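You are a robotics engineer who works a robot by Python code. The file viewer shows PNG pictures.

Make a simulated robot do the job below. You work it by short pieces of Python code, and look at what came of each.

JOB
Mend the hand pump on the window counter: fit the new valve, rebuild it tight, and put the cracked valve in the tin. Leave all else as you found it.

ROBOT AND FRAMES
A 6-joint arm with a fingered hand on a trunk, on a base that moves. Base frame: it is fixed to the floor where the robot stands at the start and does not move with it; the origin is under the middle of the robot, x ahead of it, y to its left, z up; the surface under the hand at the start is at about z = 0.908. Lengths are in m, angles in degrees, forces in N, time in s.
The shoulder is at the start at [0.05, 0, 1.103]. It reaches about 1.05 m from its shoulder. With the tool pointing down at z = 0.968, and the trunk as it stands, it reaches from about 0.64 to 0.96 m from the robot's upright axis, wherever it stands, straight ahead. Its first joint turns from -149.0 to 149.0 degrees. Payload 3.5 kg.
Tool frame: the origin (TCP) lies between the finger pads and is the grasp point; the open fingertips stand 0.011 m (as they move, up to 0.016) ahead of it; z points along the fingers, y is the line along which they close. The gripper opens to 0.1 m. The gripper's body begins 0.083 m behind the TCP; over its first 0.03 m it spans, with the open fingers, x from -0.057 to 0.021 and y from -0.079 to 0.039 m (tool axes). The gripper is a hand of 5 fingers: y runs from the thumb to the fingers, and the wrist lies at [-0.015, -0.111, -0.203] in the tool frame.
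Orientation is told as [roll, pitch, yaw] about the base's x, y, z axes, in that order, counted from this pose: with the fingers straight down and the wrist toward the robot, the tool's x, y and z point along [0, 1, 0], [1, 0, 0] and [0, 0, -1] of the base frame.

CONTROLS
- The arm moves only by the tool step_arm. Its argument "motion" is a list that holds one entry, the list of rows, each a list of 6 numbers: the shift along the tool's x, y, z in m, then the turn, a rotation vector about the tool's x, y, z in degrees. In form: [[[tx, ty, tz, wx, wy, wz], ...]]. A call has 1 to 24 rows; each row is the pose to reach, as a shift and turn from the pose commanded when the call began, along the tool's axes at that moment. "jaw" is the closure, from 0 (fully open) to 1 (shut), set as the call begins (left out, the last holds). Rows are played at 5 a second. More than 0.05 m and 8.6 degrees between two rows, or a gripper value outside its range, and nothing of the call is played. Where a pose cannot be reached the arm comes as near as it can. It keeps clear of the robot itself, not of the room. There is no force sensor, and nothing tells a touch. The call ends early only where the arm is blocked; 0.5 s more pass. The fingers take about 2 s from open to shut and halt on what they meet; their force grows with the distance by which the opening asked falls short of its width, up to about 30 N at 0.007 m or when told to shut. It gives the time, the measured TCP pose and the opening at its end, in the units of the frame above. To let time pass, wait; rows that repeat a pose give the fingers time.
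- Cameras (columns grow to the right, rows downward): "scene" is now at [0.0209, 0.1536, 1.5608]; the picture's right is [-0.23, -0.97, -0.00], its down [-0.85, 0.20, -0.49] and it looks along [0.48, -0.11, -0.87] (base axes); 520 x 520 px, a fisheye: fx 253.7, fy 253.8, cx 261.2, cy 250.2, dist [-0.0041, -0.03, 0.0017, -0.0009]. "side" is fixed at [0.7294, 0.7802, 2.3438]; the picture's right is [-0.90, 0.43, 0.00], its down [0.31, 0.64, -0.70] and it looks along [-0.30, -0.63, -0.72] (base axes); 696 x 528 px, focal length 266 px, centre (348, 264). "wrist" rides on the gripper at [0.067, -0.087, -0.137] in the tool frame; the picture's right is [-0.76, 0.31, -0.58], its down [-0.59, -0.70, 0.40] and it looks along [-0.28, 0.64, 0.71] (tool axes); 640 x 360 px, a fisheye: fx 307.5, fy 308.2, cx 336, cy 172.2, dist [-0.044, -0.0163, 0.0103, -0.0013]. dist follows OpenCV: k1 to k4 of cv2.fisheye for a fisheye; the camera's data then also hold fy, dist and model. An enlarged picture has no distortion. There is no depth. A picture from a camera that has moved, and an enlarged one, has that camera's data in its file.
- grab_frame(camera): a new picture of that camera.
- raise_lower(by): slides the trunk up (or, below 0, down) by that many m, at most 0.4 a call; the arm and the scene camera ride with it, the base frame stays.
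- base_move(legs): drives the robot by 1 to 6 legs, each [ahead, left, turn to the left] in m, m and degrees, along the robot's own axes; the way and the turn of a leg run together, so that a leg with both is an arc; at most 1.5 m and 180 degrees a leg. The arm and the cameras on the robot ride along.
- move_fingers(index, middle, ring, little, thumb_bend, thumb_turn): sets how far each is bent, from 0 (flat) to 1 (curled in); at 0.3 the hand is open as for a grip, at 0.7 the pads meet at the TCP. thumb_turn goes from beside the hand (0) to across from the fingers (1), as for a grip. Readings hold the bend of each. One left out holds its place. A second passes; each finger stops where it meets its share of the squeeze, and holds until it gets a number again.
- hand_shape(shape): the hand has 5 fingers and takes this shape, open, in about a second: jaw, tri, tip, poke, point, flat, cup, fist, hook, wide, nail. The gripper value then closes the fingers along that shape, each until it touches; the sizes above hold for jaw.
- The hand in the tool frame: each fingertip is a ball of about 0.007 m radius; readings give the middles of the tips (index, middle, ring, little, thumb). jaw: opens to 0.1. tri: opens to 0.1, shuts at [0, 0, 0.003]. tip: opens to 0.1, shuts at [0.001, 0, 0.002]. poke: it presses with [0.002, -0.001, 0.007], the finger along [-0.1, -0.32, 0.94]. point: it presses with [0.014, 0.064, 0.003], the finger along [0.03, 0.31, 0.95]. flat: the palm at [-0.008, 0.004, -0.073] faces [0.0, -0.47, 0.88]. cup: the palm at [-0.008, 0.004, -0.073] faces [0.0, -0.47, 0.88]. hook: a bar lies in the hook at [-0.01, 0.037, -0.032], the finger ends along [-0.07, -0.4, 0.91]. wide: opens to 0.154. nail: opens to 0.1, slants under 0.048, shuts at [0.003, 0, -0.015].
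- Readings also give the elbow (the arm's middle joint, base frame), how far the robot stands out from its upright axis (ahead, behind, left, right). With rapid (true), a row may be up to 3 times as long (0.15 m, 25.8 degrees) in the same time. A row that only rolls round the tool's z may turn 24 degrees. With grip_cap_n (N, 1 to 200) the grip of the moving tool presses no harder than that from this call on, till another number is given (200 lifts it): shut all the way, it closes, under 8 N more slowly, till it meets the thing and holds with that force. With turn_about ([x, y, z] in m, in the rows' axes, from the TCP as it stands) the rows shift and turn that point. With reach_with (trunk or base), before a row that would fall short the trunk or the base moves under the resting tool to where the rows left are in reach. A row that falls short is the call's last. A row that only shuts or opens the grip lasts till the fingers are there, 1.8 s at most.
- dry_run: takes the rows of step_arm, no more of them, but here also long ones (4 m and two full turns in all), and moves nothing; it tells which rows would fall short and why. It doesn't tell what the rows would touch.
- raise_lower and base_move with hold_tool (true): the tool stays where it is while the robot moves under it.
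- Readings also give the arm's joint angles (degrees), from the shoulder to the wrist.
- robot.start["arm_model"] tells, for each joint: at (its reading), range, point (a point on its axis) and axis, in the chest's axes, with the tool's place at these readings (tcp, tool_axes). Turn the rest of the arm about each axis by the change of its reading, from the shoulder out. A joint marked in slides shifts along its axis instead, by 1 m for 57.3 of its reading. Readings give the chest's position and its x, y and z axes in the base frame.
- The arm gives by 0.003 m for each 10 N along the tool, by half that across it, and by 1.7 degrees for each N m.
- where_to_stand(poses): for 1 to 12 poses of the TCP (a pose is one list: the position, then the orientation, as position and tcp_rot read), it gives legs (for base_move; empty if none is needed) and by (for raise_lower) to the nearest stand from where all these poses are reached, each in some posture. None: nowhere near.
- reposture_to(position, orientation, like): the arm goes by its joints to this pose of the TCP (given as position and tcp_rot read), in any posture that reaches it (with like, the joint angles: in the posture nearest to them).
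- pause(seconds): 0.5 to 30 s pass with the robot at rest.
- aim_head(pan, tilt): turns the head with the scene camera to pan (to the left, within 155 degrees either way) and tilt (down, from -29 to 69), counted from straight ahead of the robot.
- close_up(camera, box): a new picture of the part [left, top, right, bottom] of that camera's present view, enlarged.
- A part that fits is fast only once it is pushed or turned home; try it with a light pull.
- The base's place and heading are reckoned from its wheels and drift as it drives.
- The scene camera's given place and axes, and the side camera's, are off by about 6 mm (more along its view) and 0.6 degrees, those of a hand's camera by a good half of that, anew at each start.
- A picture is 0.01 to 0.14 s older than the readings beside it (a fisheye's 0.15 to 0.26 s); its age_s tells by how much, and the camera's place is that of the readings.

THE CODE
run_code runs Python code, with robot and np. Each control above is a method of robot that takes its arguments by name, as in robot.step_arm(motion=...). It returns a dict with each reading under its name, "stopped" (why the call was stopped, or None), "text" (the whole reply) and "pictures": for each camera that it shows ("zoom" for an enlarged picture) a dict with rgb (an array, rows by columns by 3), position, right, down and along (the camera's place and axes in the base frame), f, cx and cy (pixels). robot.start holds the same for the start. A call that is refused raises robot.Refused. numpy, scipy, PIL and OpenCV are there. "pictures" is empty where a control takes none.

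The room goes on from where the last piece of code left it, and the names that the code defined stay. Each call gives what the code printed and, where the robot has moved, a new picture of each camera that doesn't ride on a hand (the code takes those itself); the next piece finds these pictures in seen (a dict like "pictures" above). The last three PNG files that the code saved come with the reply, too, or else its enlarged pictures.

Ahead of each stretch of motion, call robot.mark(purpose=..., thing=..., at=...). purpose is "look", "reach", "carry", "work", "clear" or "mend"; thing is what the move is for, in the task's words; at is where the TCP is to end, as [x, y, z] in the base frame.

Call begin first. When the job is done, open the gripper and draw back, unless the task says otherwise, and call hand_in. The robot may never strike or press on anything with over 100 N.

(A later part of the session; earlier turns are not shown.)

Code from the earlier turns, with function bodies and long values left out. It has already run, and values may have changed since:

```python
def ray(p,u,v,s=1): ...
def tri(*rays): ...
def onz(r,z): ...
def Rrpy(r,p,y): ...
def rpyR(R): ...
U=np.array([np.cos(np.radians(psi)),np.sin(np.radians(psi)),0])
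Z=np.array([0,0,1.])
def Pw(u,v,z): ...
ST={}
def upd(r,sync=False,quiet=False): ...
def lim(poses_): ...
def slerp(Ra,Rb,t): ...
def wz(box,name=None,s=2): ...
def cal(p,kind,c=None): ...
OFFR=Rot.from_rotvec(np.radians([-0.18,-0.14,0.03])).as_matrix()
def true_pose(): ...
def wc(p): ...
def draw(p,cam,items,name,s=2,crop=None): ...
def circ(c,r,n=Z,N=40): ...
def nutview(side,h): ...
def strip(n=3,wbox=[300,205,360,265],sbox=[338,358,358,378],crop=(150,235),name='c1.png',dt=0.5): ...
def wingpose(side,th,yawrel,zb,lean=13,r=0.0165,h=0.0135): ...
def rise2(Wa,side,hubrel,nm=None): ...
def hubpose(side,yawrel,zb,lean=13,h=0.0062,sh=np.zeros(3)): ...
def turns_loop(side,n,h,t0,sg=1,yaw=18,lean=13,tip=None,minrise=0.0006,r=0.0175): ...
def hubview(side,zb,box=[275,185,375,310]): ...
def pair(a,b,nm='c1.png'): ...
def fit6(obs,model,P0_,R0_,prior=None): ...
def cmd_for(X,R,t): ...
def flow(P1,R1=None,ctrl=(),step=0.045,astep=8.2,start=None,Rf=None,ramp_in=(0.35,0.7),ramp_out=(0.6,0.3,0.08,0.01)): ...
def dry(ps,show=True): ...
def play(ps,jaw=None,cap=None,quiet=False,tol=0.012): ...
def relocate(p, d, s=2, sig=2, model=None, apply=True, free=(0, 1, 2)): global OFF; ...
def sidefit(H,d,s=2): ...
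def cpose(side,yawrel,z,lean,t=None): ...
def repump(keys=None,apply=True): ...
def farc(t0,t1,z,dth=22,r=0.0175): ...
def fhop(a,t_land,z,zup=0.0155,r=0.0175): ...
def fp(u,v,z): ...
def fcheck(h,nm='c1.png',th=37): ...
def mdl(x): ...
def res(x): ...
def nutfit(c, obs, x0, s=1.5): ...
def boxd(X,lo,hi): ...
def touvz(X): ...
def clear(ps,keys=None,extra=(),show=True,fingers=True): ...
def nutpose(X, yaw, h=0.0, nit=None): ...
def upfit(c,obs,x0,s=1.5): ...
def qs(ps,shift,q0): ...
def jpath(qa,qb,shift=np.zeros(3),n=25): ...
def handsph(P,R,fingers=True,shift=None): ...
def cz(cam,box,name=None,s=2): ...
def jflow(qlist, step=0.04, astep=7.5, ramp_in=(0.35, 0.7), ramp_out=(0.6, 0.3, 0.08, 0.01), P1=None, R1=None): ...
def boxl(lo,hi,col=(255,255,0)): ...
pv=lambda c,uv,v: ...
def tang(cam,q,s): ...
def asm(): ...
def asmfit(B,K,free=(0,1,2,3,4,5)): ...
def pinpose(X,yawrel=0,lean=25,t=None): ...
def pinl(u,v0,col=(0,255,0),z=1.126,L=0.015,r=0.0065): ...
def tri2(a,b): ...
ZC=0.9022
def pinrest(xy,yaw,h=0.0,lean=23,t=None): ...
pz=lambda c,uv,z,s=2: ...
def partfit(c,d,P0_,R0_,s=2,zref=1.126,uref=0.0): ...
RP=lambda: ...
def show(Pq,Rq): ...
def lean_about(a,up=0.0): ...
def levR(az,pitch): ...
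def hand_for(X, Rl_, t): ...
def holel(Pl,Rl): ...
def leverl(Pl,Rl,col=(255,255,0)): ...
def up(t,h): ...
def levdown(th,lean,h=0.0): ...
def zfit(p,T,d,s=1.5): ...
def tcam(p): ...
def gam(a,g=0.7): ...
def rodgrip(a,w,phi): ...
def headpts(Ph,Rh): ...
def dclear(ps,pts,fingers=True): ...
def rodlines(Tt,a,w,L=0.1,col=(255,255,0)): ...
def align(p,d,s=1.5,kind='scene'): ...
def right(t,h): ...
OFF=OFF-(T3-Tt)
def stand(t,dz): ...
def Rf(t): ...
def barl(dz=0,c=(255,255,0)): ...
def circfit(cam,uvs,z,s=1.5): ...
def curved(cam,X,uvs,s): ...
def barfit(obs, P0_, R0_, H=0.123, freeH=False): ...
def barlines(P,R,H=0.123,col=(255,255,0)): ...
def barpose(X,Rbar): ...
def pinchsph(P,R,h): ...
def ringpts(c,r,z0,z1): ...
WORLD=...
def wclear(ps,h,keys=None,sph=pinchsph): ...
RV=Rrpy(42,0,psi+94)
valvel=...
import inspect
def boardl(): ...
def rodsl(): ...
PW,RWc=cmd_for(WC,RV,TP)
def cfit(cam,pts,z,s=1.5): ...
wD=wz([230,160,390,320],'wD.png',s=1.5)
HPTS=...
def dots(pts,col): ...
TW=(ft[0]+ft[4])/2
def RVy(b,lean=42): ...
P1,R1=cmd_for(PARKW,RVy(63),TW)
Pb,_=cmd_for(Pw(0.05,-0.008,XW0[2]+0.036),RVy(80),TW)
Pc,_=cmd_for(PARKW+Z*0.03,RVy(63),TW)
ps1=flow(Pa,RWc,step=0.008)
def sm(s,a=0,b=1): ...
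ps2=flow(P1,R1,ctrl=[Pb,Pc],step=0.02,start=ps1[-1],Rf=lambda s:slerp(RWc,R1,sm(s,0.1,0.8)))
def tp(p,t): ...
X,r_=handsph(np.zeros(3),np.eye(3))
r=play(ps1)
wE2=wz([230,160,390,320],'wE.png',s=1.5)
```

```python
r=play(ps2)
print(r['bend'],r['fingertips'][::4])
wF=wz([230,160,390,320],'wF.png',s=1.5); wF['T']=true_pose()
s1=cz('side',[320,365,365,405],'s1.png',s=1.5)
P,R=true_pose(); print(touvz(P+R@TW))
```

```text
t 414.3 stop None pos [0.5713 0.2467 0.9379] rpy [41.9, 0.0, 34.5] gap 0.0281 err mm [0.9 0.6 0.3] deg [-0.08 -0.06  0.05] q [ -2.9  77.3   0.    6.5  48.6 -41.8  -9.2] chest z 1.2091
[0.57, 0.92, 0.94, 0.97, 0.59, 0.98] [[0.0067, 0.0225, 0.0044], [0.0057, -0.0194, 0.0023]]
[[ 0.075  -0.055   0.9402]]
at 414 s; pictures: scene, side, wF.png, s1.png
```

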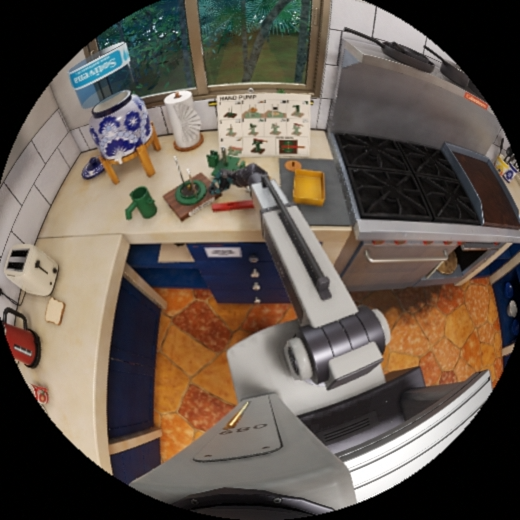

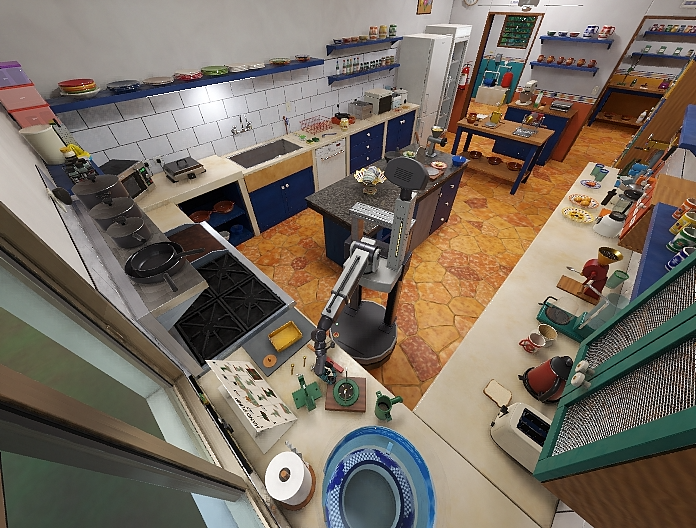

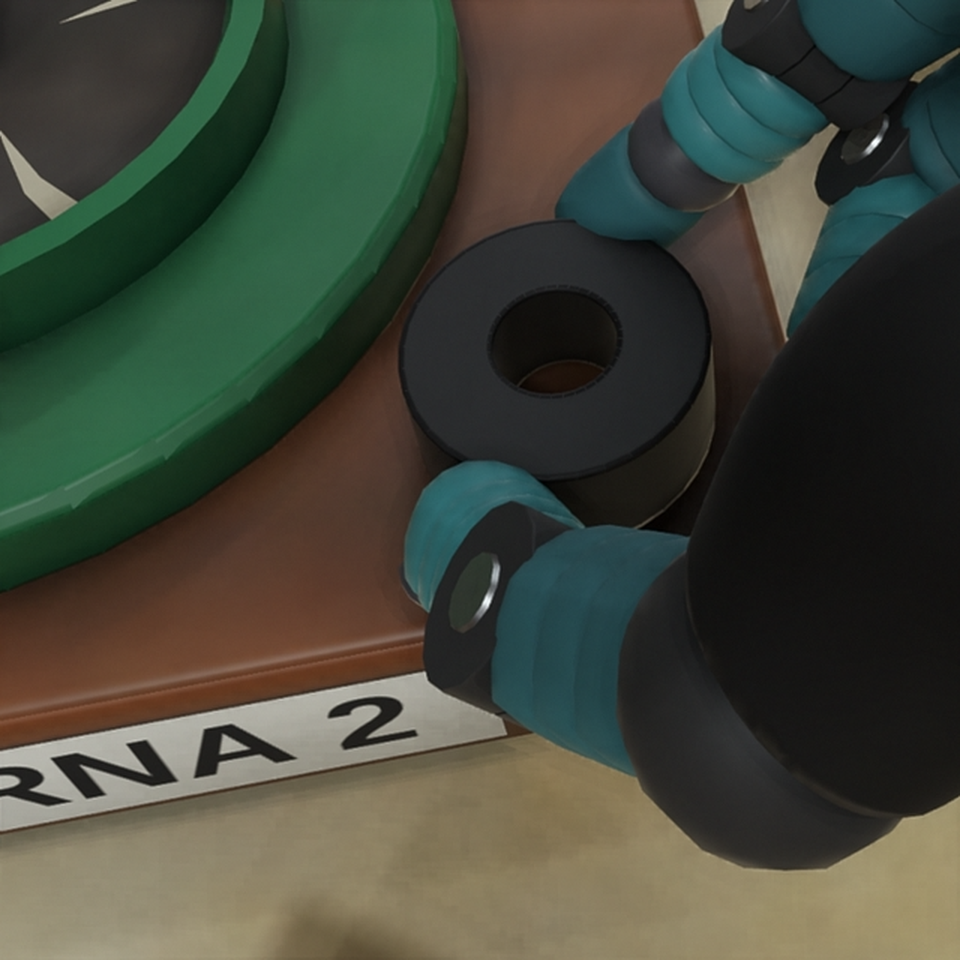

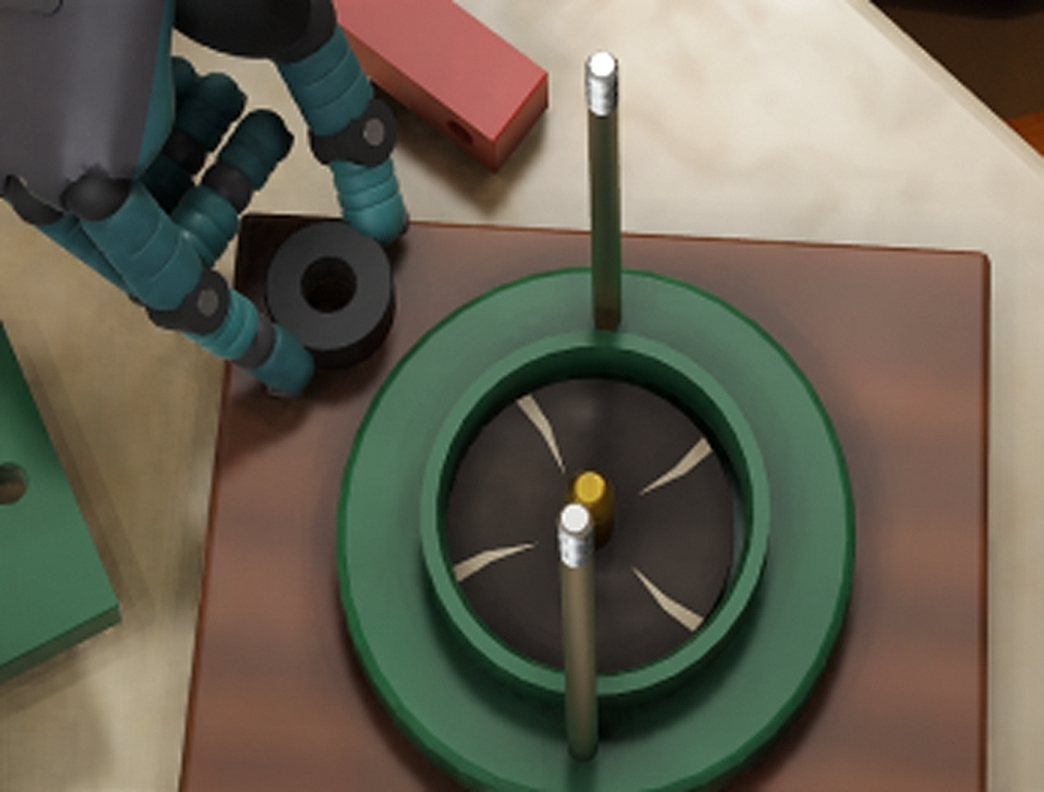

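```python
robot.mark(purpose='clear',thing='valve weight',at=[float(x) for x in ST['P']])
r=robot.move_fingers(index=0.52,thumb_bend=0.53); upd(r)
WPARK=(ST['P'].copy(),ST['R'].copy(),OFF.copy())
print(r['bend'],r['fingertips'][::4])
wWP=wz([230,160,390,320],'wWP.png',s=1.5); wWP['T']=true_pose()
wG=wz([150,70,390,310],'wG.png',s=1.5); wG['T']=true_pose()
draw(wG,wc(wG),valvel(Pw(0.0025,0.003,0))+boardl()+rodsl(),'o2.png',s=1.5)
```

```text
t 415.3 stop None pos [0.5714 0.2467 0.9375] rpy [41.9, 0.1, 34.5] gap 0.0454 err mm [ 1.   0.6 -0.1] deg [-0.14  0.03  0.05] q [ -2.9  77.3   0.    6.6  48.5 -41.9  -9.2] chest z 1.209
[0.52, 0.92, 0.94, 0.97, 0.5, 0.97] [[0.0065, 0.0293, 0.0042], [0.0053, -0.0306, 0.0032]]
at 415 s; pictures: scene, side, wWP.png, wG.png, o2.png
```

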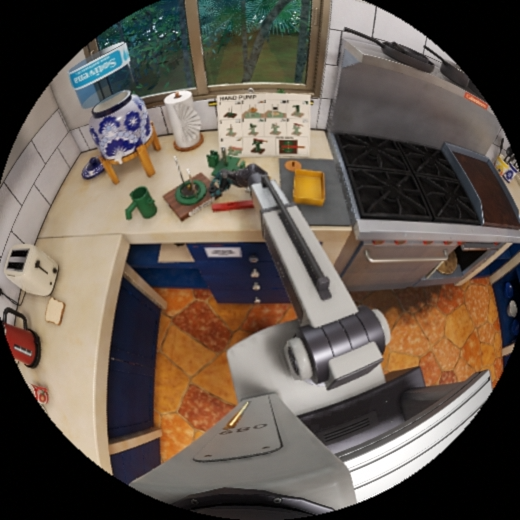

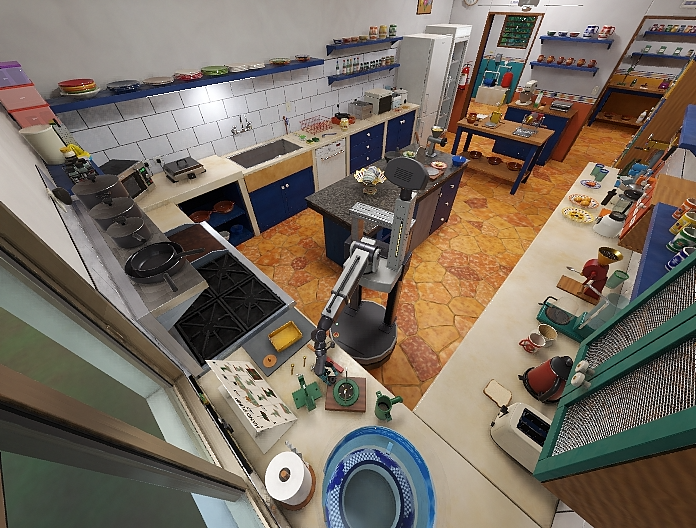

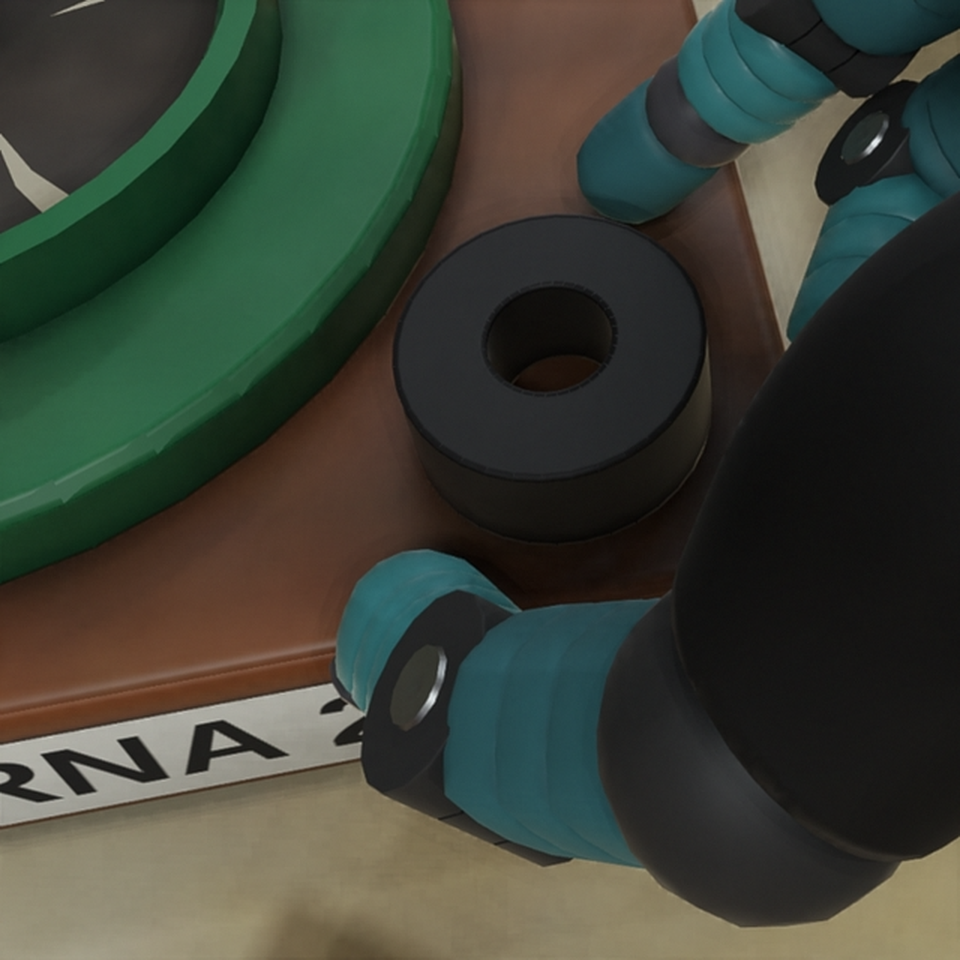

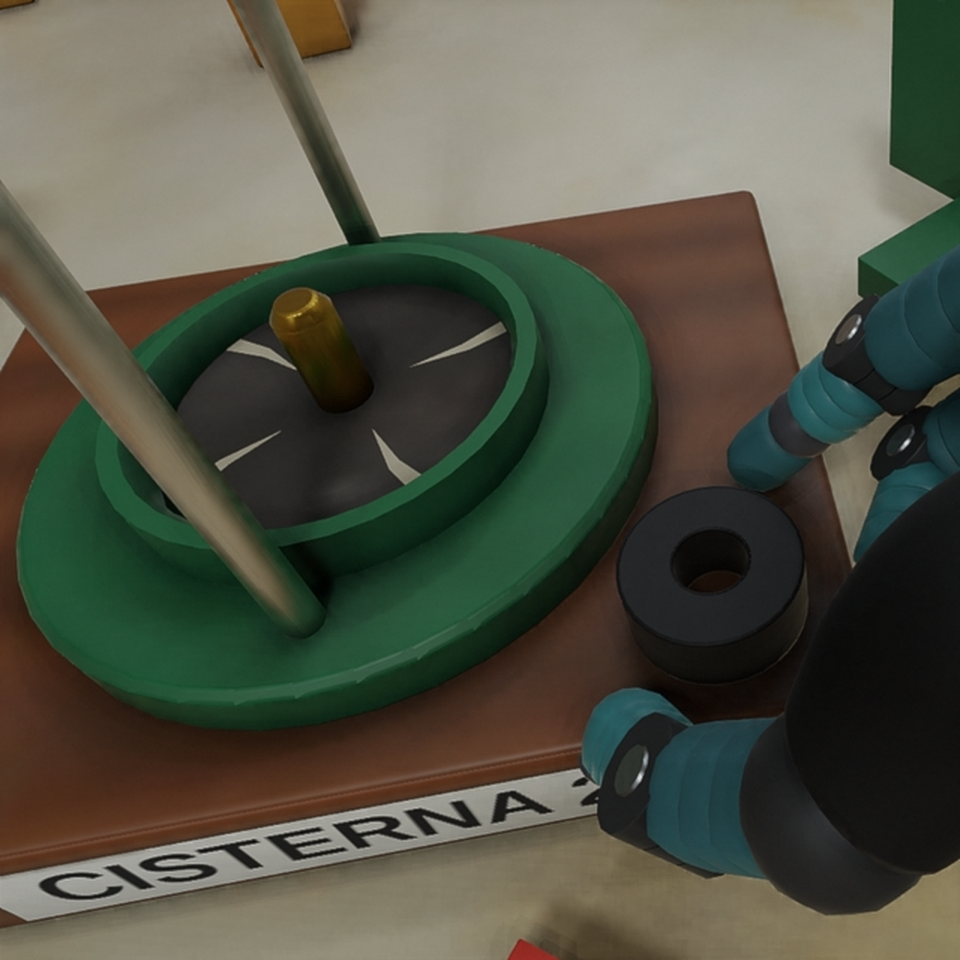

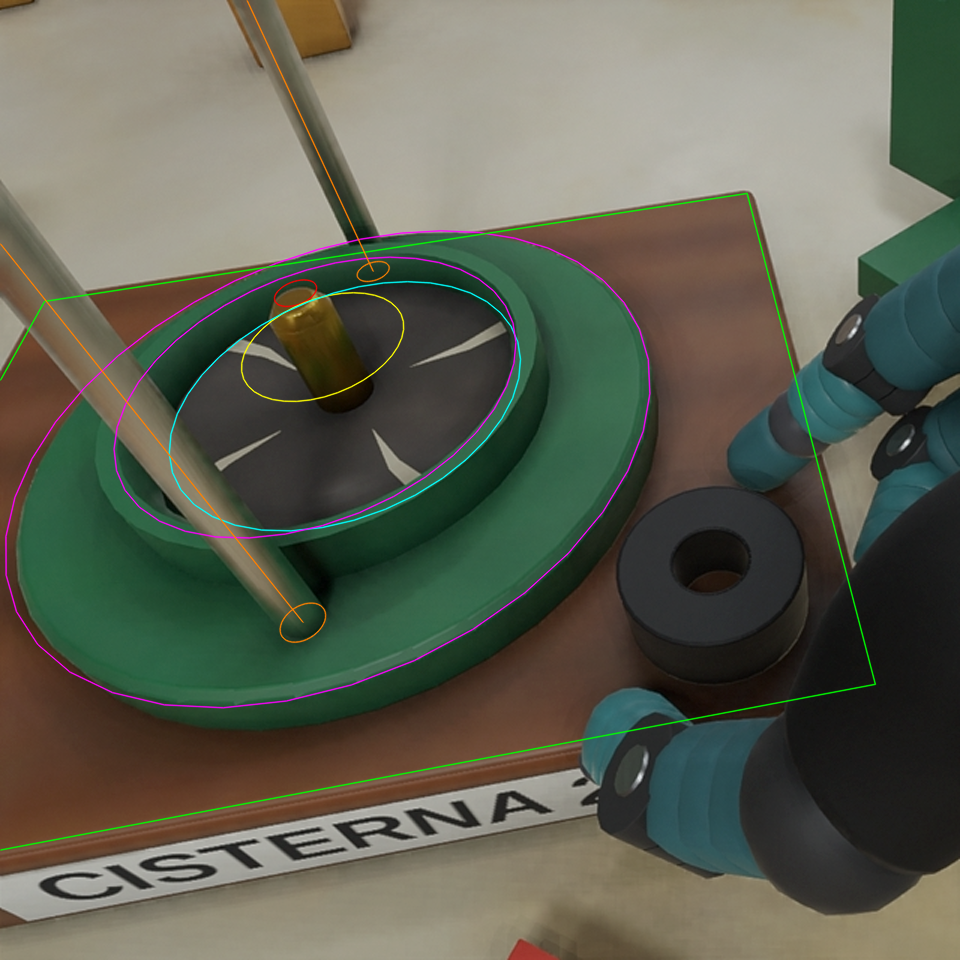

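```python
P,R=wE2['T']
pts=[(400,360),(425,285),(490,235),(570,219),(660,245),(705,300),(711,345),(680,415),(615,465),(550,479),(470,458),(420,420)]
for z in (0.993,0.995,0.997):
    c,rr=cfit(wc(wE2),pts,z); print(touvz(c),round(rr,4), np.round(R.T@(c-P)*1000,1))
for t in ([0.0067, 0.0225, 0.0044], [0.0057, -0.0194, 0.0023]): print(touvz(P+R@np.array(t)))
X,e=tri(ray(wc(wG),296,300,1.5),ray(wc(wD),544,268,1.5)); print('stem top',touvz(X),e)
print(touvz(onz(ray(wc(wG),345,392,1.5),0.947)))
P,R=wWP['T']
c,rr=cfit(wc(wWP),[(393,355),(420,280),(480,232),(565,214),(650,238),(698,290),(707,340),(680,410),(610,465),(545,479),(465,458),(415,415)],0.944); print(touvz(c),rr); WXY=c.copy()
```

```text
[[0.001  0.0023 0.993 ]] 0.0172 [7.2 3.6 1.7]
[[0.0018 0.0012 0.995 ]] 0.0169 [ 8.   2.4 -0.2]
[[0.0025 0.     0.997 ]] 0.0167 [ 8.8  1.2 -2.1]
[[-0.0017  0.0211  0.9907]]
[[ 0.0034 -0.0206  0.9917]]
stem top [[0.002  0.0038 0.9723]] [0.0004, 0.0004]
[[0.0016 0.0028 0.947 ]]
[[ 0.0745 -0.0547  0.944 ]] 0.017171524834289357
at 415 s; pictures: none, as the robot has not moved
```

```python
TS=np.array([0.006,0.0,0.003])
XS=Pw(0.002,0.0033,0.9625)
P1,R1=cmd_for(XS,RV,TS); P1=P1+np.array([0.0007,0.0,0.0004])
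Pst,Rst=ST['P'].copy(),ST['R'].copy()
Pb,_=cmd_for(Pw(0.075,-0.05,0.99),RVy(66),TS)
Pc,_=cmd_for(Pw(0.035,0.005,0.992),RV,TS)
ps=flow(P1,R1,ctrl=[Pst+Z*0.04,Pb,Pc+U*0.02,Pc],step=0.018,Rf=lambda s:slerp(Rst,R1,sm(s,0.15,0.75)))
for p in ps: print(np.round(tp(p,TS),4),np.round(rpyR(p[1]),1))
print(wclear(ps,0.030,keys=['rods','ring']) if 'rods' in WORLD else WORLD.keys())
print(dclear(ps,HPTS))
```

```text
[ 0.0733 -0.0569  0.9461] [42.   0.  34.5]
[ 0.0733 -0.0559  0.9578] [42.   0.  34.5]
[ 0.0719 -0.0498  0.973 ] [42.  0. 36.]
[ 0.0677 -0.039   0.9821] [42.   0.  43.2]
[ 0.0623 -0.0284  0.9861] [42.   0.  50.8]
[ 0.0547 -0.0172  0.9878] [42.   0.  58.4]
[ 0.0434 -0.0058  0.9867] [42.   0.  64.5]
[0.0296 0.0015 0.9817] [42.   0.  65.5]
[0.0155 0.0038 0.9733] [42.   0.  65.5]
[0.0075 0.0038 0.9672] [42.   0.  65.5]
[0.0037 0.0037 0.9639] [42.   0.  65.5]
[0.0027 0.0036 0.963 ] [42.   0.  65.5]
[0.0026 0.0036 0.9629] [42.   0.  65.5]
{'rods': (6, 12, 16), 'ring': (4, 12, 15)}
{'rods': (np.float64(0.005935311580226267), 12, 16), 'ring': (np.float64(0.0038613595863887943), 12, 15)}
[(25, 11), (32, 11), (38, 12), (39, 12), (39, 6), (26, 6), (26, 6), (29, 6), (33, 6), (38, 12), (38, 12), (39, 12), (39, 12)]
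at 415 s; pictures: none, as the robot has not moved
```

```python
robot.mark(purpose='reach',thing='cracked valve',at=[float(x) for x in P1])
r=play(ps)
wH=wz([230,160,390,320],'wH.png',s=1.5); wH['T']=true_pose()
P,R=wH['T']
print(touvz(P+R@TS))
draw(wH,wc(wH),valvel(Pw(0.002,0.0033,0))+rodsl()+[(np.array([P+R@(TS+[0,-0.013,0]),P+R@(TS+[0,0.013,0])]),(0,255,0))],'o2.png',s=1.5)
```

```text
t 418.0 stop None pos [0.5372 0.3359 0.9592] rpy [42.0, 0.1, 65.7] gap 0.0444 err mm [-2.3  0.1 -1. ] deg [-0.09  0.04  0.25] q [ -6.9  81.2   0.   13.1  53.7 -65.3 -26.2] chest z 1.209
[[0.0026 0.0036 0.9629]]
at 418 s; pictures: scene, side, wH.png, o2.png
```

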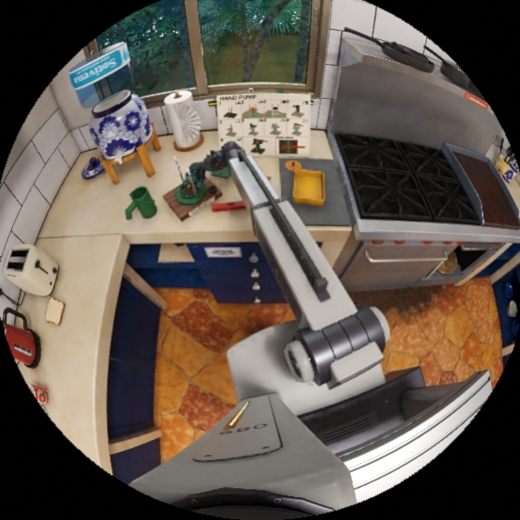

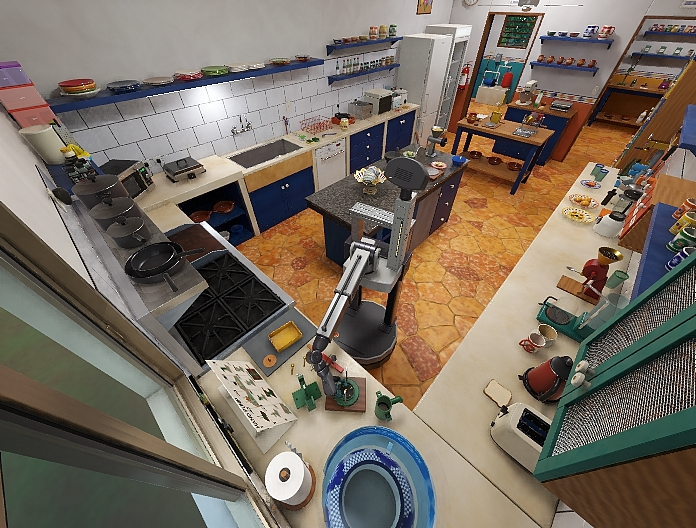

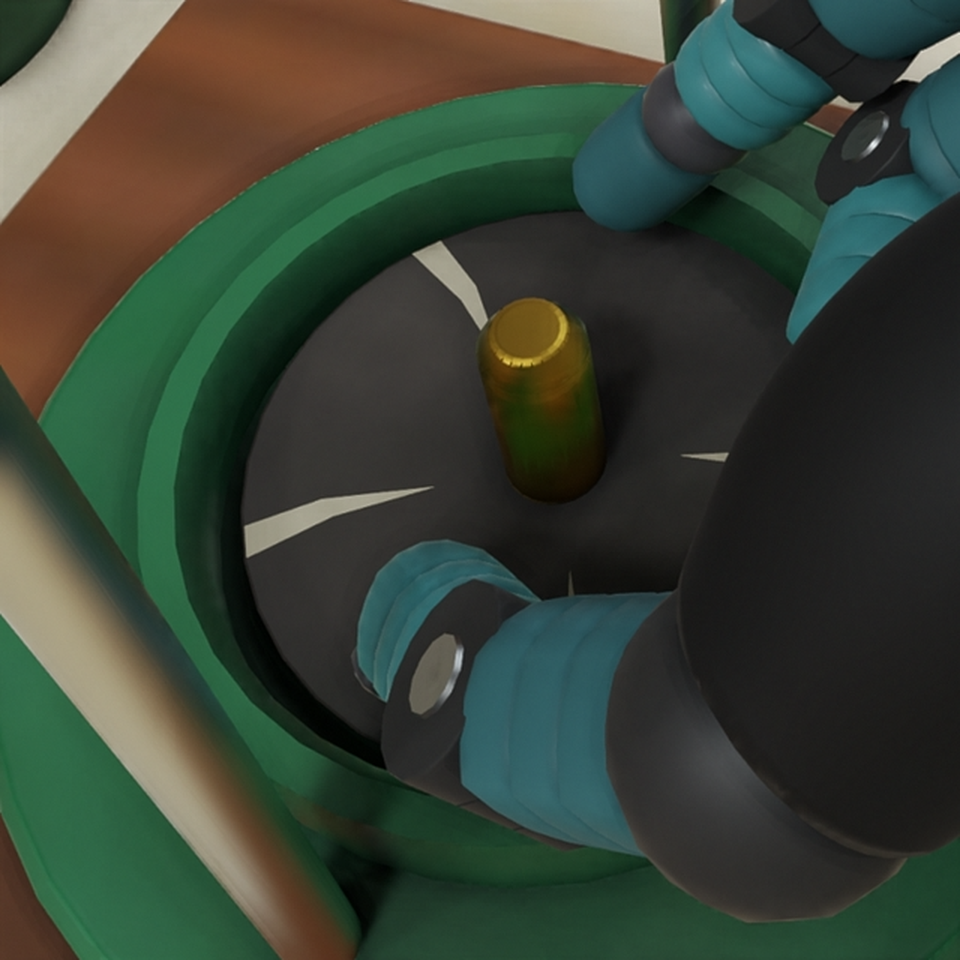

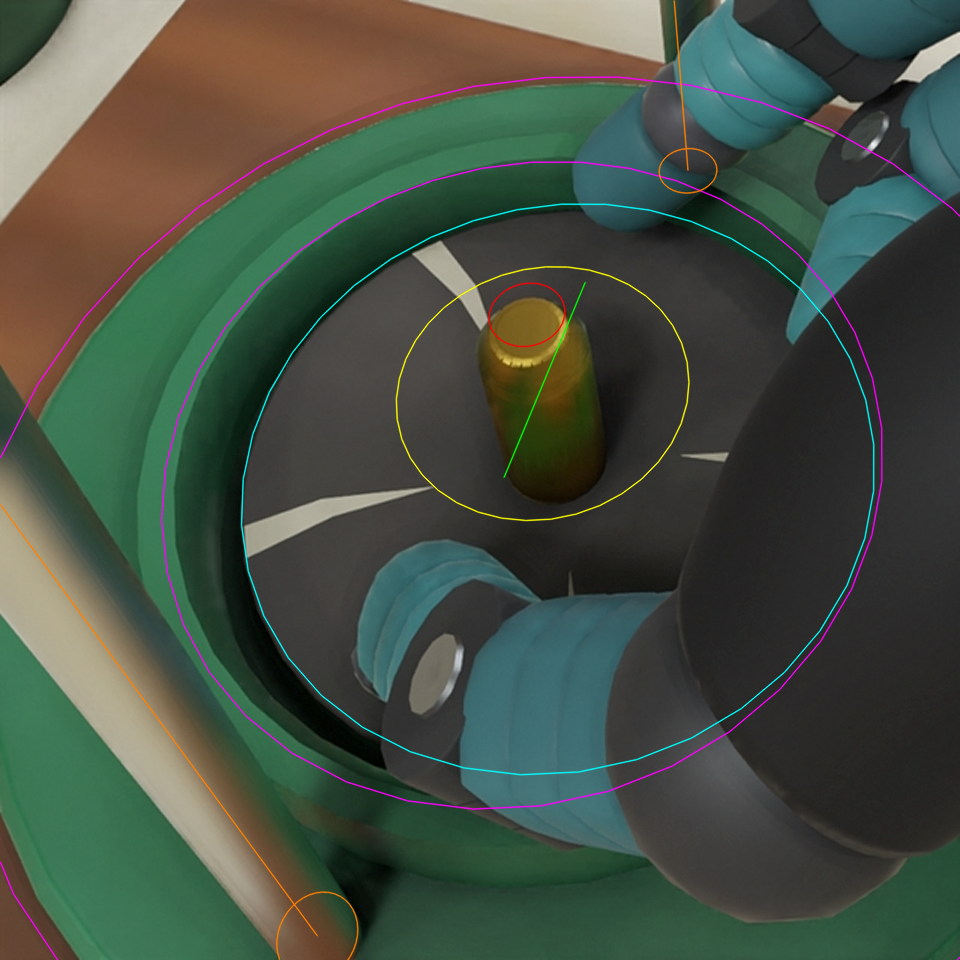

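```python
r=robot.move_fingers(index=0.678,thumb_bend=0.688); upd(r)
print(r['bend'],r['fingertips'][::4])
wI=wz([230,160,390,320],'wI.png',s=1.5); wI['T']=true_pose()
s2=cz('side',[240,310,340,410],'s2.png',s=1.5)
c2=cz('scene',[255,135,355,235],'c2.png',s=1.5)
```

```text
t 419.3 stop None pos [0.5385 0.3351 0.9605] rpy [42.0, 0.1, 65.8] gap 0.0077 err mm [-1.  -0.7  0.3] deg [-0.09  0.04  0.35] q [ -7.   81.2   0.   13.1  53.7 -65.3 -26.2] chest z 1.2104
[0.66, 0.92, 0.94, 0.97, 0.66, 0.99] [[0.0053, 0.0125, 0.0031], [0.0061, -0.0108, 0.0015]]
at 419 s; pictures: scene, side, wI.png, s2.png, c2.png
```

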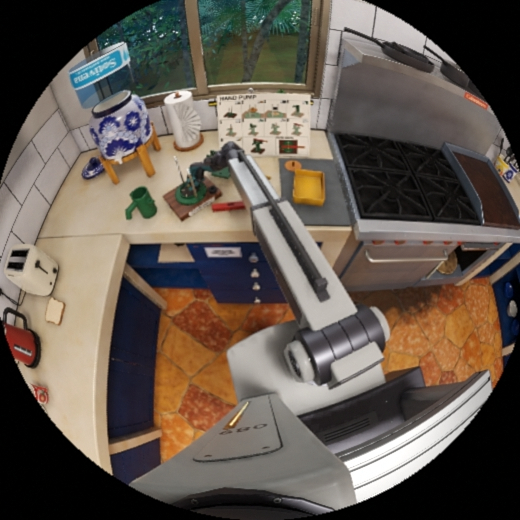

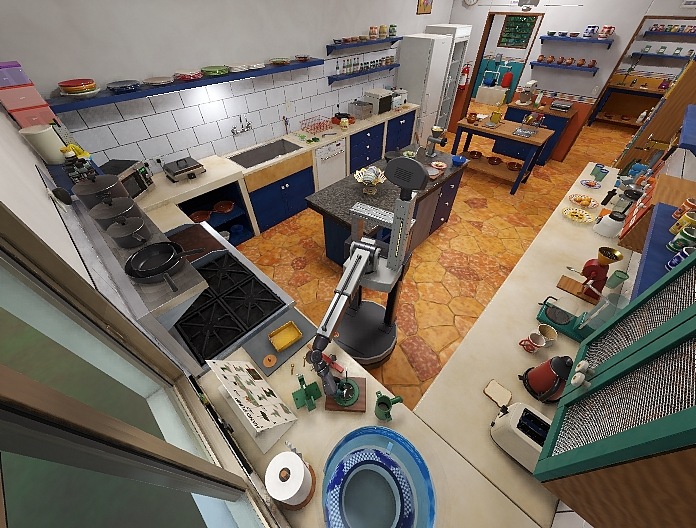

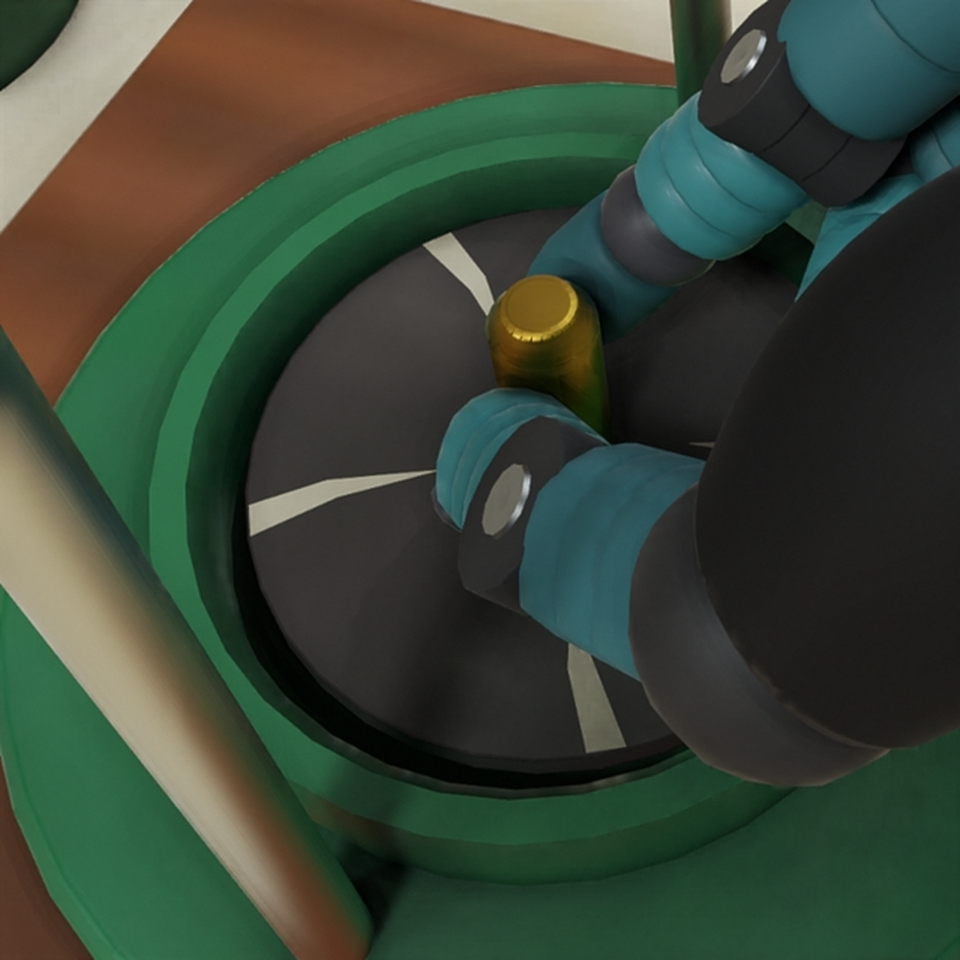

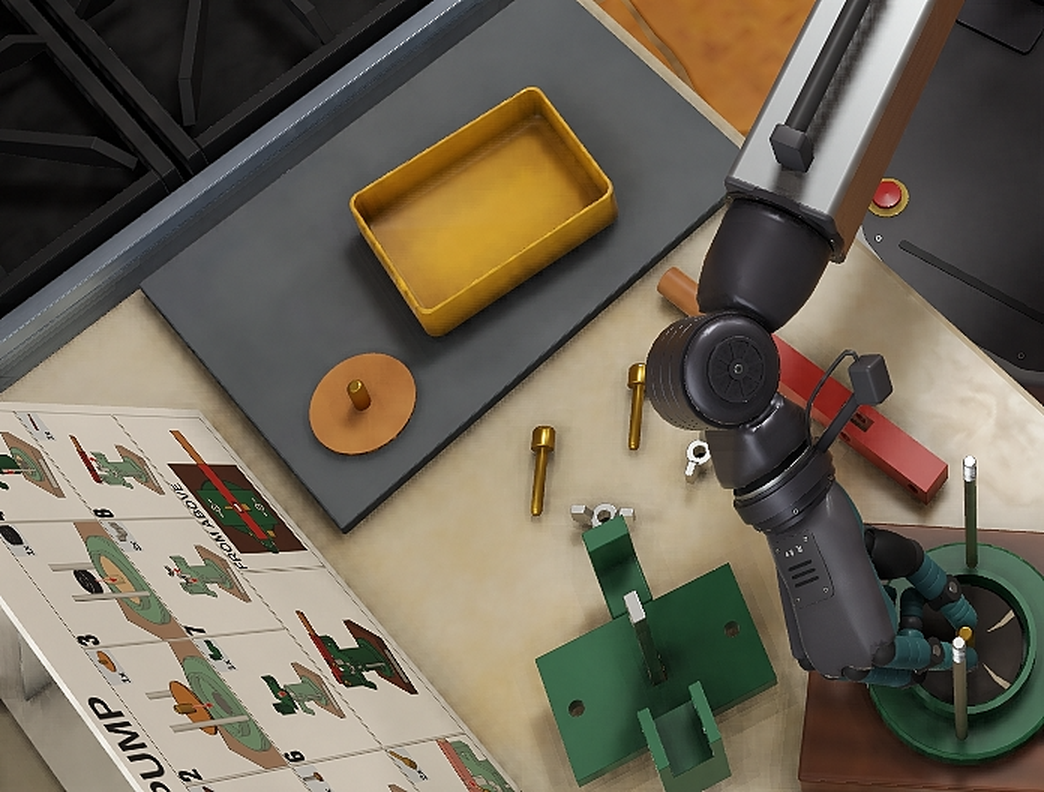

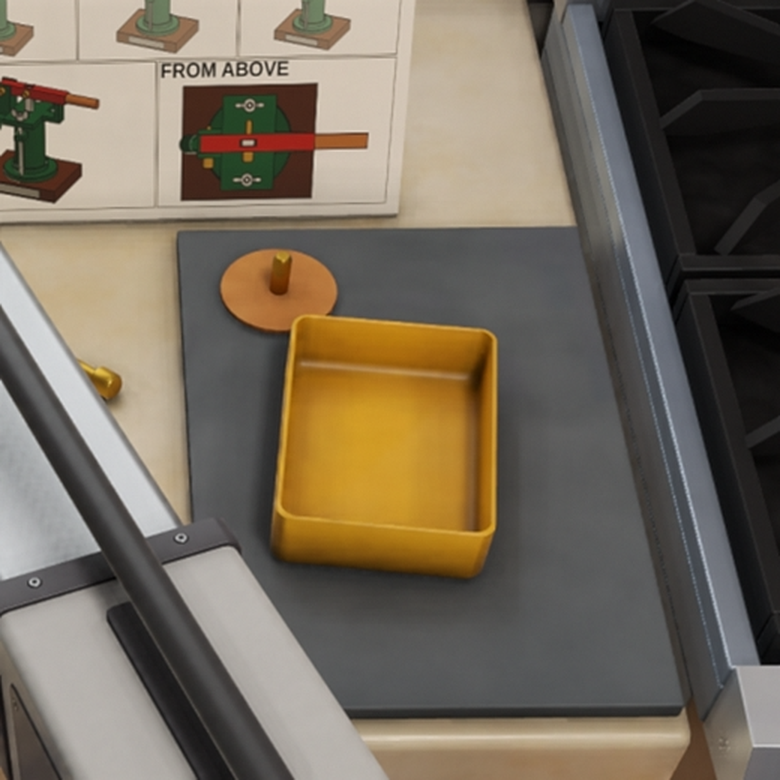

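```python
cs=cal(s2,'side'); cc=cal(c2,'scene')
def T2(a,b):
    X,e=tri(ray(cs,*a,1.5),ray(cc,*b,1.5)); return np.round(X,4),e
print('new stem top',T2((355,386),(283,256)))
print('new stem foot',T2((362,404),(279,288)))
print('tin far-left',T2((429,311),(297,316)))
print('tin far-right',T2((349,200),(496,331)))
print('tin near-right',T2((535,86),(495,533)))
print('tin near-left',T2((615,189),(276,513)))
print('mat far-left',T2((345,527),(178,232)))
print('mat far-right',T2((141,288),(577,226)))
for uv in [(590,5),(610,100),(640,250),(700,500),(620,15),(660,260)]:
    print('stove',uv,np.round(onz(ray(cc,*uv,1.5),0.92),3))
c,rr=cfit(cc,[(220,290),(240,260),(280,249),(320,260),(338,290),(280,331),(240,320)],0.917); print(c,rr)
c,rr=cfit(cs,[(310,412),(325,375),(370,353),(405,365),(416,395),(395,435),(355,454),(320,440)],0.917); print(c,rr)
```

```text
new stem top (array([ 0.842 , -0.0026,  0.943 ]), [0.0014, 0.0014])
new stem foot (array([ 0.8431, -0.0023,  0.9169]), [0.0016, 0.0016])
tin far-left (array([ 0.7808, -0.0282,  0.9555]), [0.0019, 0.0019])
tin far-right (array([ 0.8114, -0.1409,  0.9535]), [0.002, 0.002])
tin near-right (array([ 0.6597, -0.1764,  0.9537]), [0.0027, 0.0027])
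tin near-left (array([ 0.6316, -0.0623,  0.9559]), [0.001, 0.001])
mat far-left (array([0.8746, 0.0756, 0.9126]), [0.0018, 0.0018])
mat far-right (array([ 0.9699, -0.1644,  0.9113]), [0.0028, 0.0028])
stove (590, 5) [ 1.191 -0.126  0.92 ]
stove (610, 100) [ 1.093 -0.16   0.92 ]
stove (640, 250) [ 0.954 -0.209  0.92 ]
stove (700, 500) [ 0.759 -0.283  0.92 ]
stove (620, 15) [ 1.187 -0.148  0.92 ]
stove (660, 260) [ 0.949 -0.223  0.92 ]
[ 0.8435 -0.0042  0.917 ] 0.037098233946048886
[ 0.8413 -0.0017  0.917 ] 0.03653102436370459
at 419 s; pictures: none, as the robot has not moved
```

```python
PARKV=np.array([0.818,0.125,ZC])
draw(s2,cs,[(circ(PARKV,0.037),(255,255,0))],'o1.png',s=1.5)
P,R=true_pose(); ft=np.array(ST['r']['fingertips'])
TV=np.array([0.0057,0.0008,0.0023]); X0=P+R@TV; print(touvz(X0))
HV=X0[2]-0.9425   # pinch above the valve's underside
def Ry(y,lean=42): return Rrpy(lean,0,y)
YV=15
P1,R1=cmd_for(PARKV+Z*(HV+0.0005),Ry(YV),TV)
Pst,Rst=ST['P'].copy(),ST['R'].copy()
Pa,_=cmd_for(Pw(0.002,0.001,X0[2]+0.03),RV,TV)
ps1=flow(Pa,Rst,step=0.010,ramp_out=())
def cp(X,y): return cmd_for(np.array(X),Ry(y),TV)[0]
ps2=flow(P1,R1,ctrl=[cp(Pw(0.01,0,1.06),65),cp(Pw(0.10,0.0,1.075),55),cp([0.66,0.17,1.07],35),cp([0.80,0.12,1.06],YV),cp(PARKV+Z*0.09,YV)],step=0.035,start=ps1[-1],Rf=lambda s:slerp(Rst,R1,sm(s,0.15,0.7)),ramp_in=(0.4,0.6,0.8))
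ps=ps1+ps2
def discpts(p,t,h):
    X=p[0]+OFF+p[1]@t-Z*h
    return circ(X,0.037)
rodpts=np.array([Pw(0,s_*0.0516,z) for s_ in(-1,1) for z in np.arange(0.94,1.099,0.003)])
from scipy.spatial import cKDTree
kH=cKDTree(HPTS); kR=cKDTree(rodpts)
dc=dclear(ps,HPTS)
for p,d in zip(ps,dc):
    D=discpts(p,TV,HV)
    print(np.round(p[0]+OFF+p[1]@TV,4),np.round(tp(p,TV),3),np.round(rpyR(p[1])[2],1),'disc-head',round(kH.query(D)[0].min()*1000),'disc-rods',round(kR.query(D)[0].min()*1000-4),'hand-head',d)
print(wclear(ps,0.012,keys=['rods']))
print(lim(ps))
```

```text
[[0.0032 0.0045 0.9632]]
[0.5343 0.3399 0.9667] [0.003 0.004 0.967] 65.5 disc-head 82 disc-rods 7 hand-head (41, 12)
[0.5337 0.3394 0.9736] [0.003 0.003 0.974] 65.5 disc-head 83 disc-rods 7 hand-head (45, 6)
[0.5328 0.3386 0.9834] [0.002 0.002 0.983] 65.5 disc-head 86 disc-rods 9 hand-head (49, 6)
[0.5319 0.3378 0.9932] [0.002 0.001 0.993] 65.5 disc-head 89 disc-rods 10 hand-head (55, 6)
[0.5345 0.336  1.0063] [0.005 0.001 1.006] 65.5 disc-head 92 disc-rods 10 hand-head (60, 6)
[0.5428 0.33   1.0235] [ 0.015 -0.001  1.024] 65.5 disc-head 94 disc-rods 12 hand-head (56, 6)
[0.559  0.3165 1.04  ] [ 0.036 -0.005  1.04 ] 65.4 disc-head 94 disc-rods 18 hand-head (47, 6)
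[0.582  0.2954 1.0521] [ 0.066 -0.012  1.052] 62.0 disc-head 82 disc-rods 36 hand-head (41, 6)
[0.6059 0.2727 1.0584] [ 0.098 -0.021  1.058] 55.7 disc-head 68 disc-rods 62 hand-head (31, 12)
[0.6302 0.2497 1.0611] [ 0.13  -0.029  1.061] 48.1 disc-head 44 disc-rods 91 hand-head (38, 11)
[0.6545 0.2276 1.0609] [ 0.162 -0.037  1.061] 40.2 disc-head 28 disc-rods 122 hand-head (44, 9)
[0.6797 0.206  1.0583] [ 0.195 -0.044  1.058] 32.3 disc-head 25 disc-rods 154 hand-head (51, 14)
[0.7061 0.1851 1.0531] [ 0.228 -0.05   1.053] 25.0 disc-head 37 disc-rods 187 hand-head (62, 14)
[0.7328 0.166  1.0446] [ 0.261 -0.054  1.045] 18.9 disc-head 46 disc-rods 220 hand-head (56, 14)
[0.7594 0.1492 1.032 ] [ 0.292 -0.056  1.032] 15.3 disc-head 34 disc-rods 251 hand-head (56, 14)
[0.7841 0.1361 1.0135] [ 0.32  -0.056  1.014] 15.0 disc-head 36 disc-rods 279 hand-head (65, 14)
[0.8041 0.128  0.988 ] [ 0.341 -0.053  0.988] 15.0 disc-head 53 disc-rods 300 hand-head (78, 14)
[0.8153 0.1251 0.9566] [ 0.353 -0.05   0.957] 15.0 disc-head 64 disc-rods 312 hand-head (88, 13)
[0.8177 0.125  0.9365] [ 0.355 -0.049  0.937] 15.0 disc-head 68 disc-rods 315 hand-head (89, 13)
[0.818  0.125  0.9265] [ 0.355 -0.049  0.926] 15.0 disc-head 71 disc-rods 316 hand-head (89, 13)
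[0.818  0.125  0.9238] [ 0.355 -0.049  0.924] 15.0 disc-head 72 disc-rods 316 hand-head (89, 13)
[0.818  0.125  0.9234] [ 0.355 -0.049  0.923] 15.0 disc-head 72 disc-rods 316 hand-head (89, 13)
{'rods': (21, 3, 21)}
{'rods': (np.float64(0.020518600956731258), 3, 21)}
([], array([ -6.9,  77.7,   0. ,   8.9,  38.5, -70.8, -25.9]), array([ 14.4,  88.9,   0. ,  13.1,  53.8, -40.5,   5.8]))
at 419 s; pictures: o1.png
```

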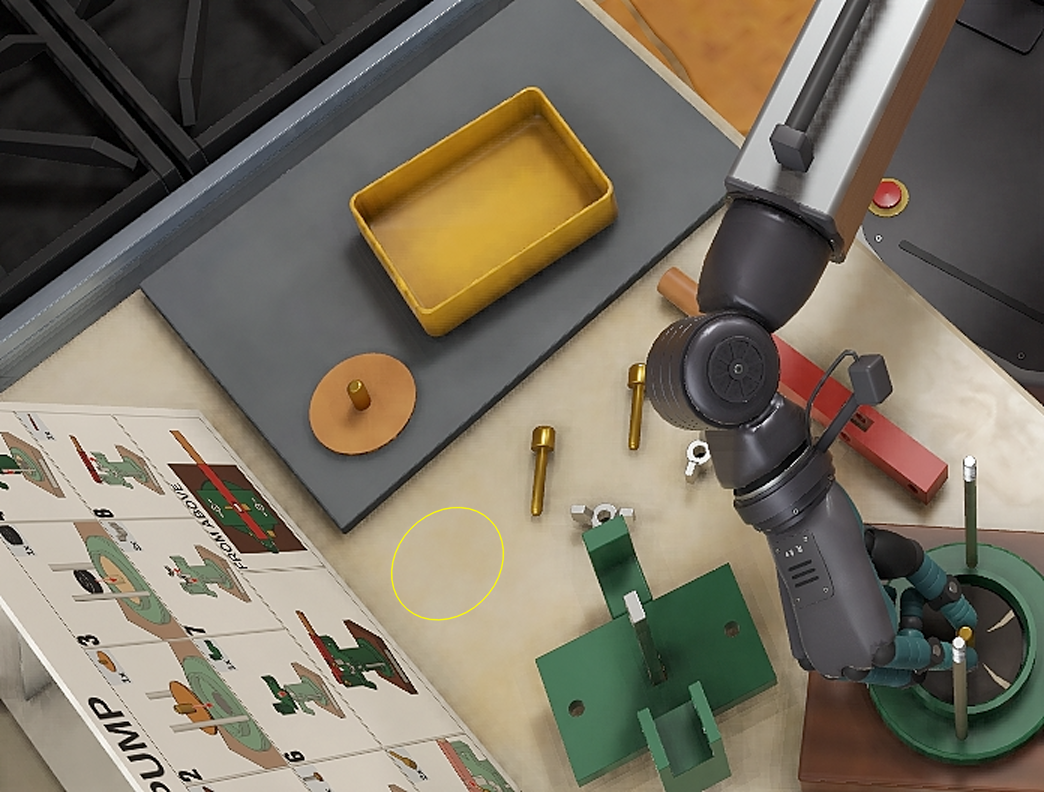

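```python
NVP=np.array([[0.842,-0.003,z] for z in np.arange(0.917,0.944,0.004)])
tc=np.array([[0.7808,-0.0282],[0.8114,-0.1409],[0.6597,-0.1764],[0.6316,-0.0623]])
TINP=np.array([[*(tc[i]+(tc[(i+1)%4]-tc[i])*t),z] for i in range(4) for t in np.linspace(0,1,30) for z in (0.955,0.94,0.925)])
print(dclear(ps[-4:],NVP),dclear(ps[-4:],TINP))
ps1=flow(Pa,Rst,step=0.010)
robot.mark(purpose='carry',thing='cracked valve',at=[float(x) for x in P1])
r=play(ps1)
print(r['bend'],r['fingertips'][::4])
wJ=wz([230,160,390,320],'wJ.png',s=1.5); wJ['T']=true_pose()
P,R=wJ['T']; X=P+R@TV
draw(wJ,wc(wJ),[(circ(X-Z*(HV-0.0045),0.037),(0,255,255)),(circ(X+Z*0.0105,0.004),(255,0,0))],'o2.png',s=1.5)
```

```text
[(31, 6), (24, 6), (22, 6), (22, 6)] [(37, 4), (30, 4), (28, 4), (27, 4)]
t 420.9 stop None pos [0.5367 0.3336 0.99  ] rpy [42.0, 0.1, 65.7] gap 0.0073 err mm [ 0.   0.2 -0.2] deg [-0.09  0.04  0.25] q [ -6.9  83.5   0.   12.7  52.9 -66.7 -24.1] chest z 1.2103
[0.65, 0.92, 0.94, 0.97, 0.68, 0.99] [[0.005, 0.0125, 0.0029], [0.0051, -0.0094, 0.0028]]
at 421 s; pictures: scene, side, wJ.png, o2.png
```

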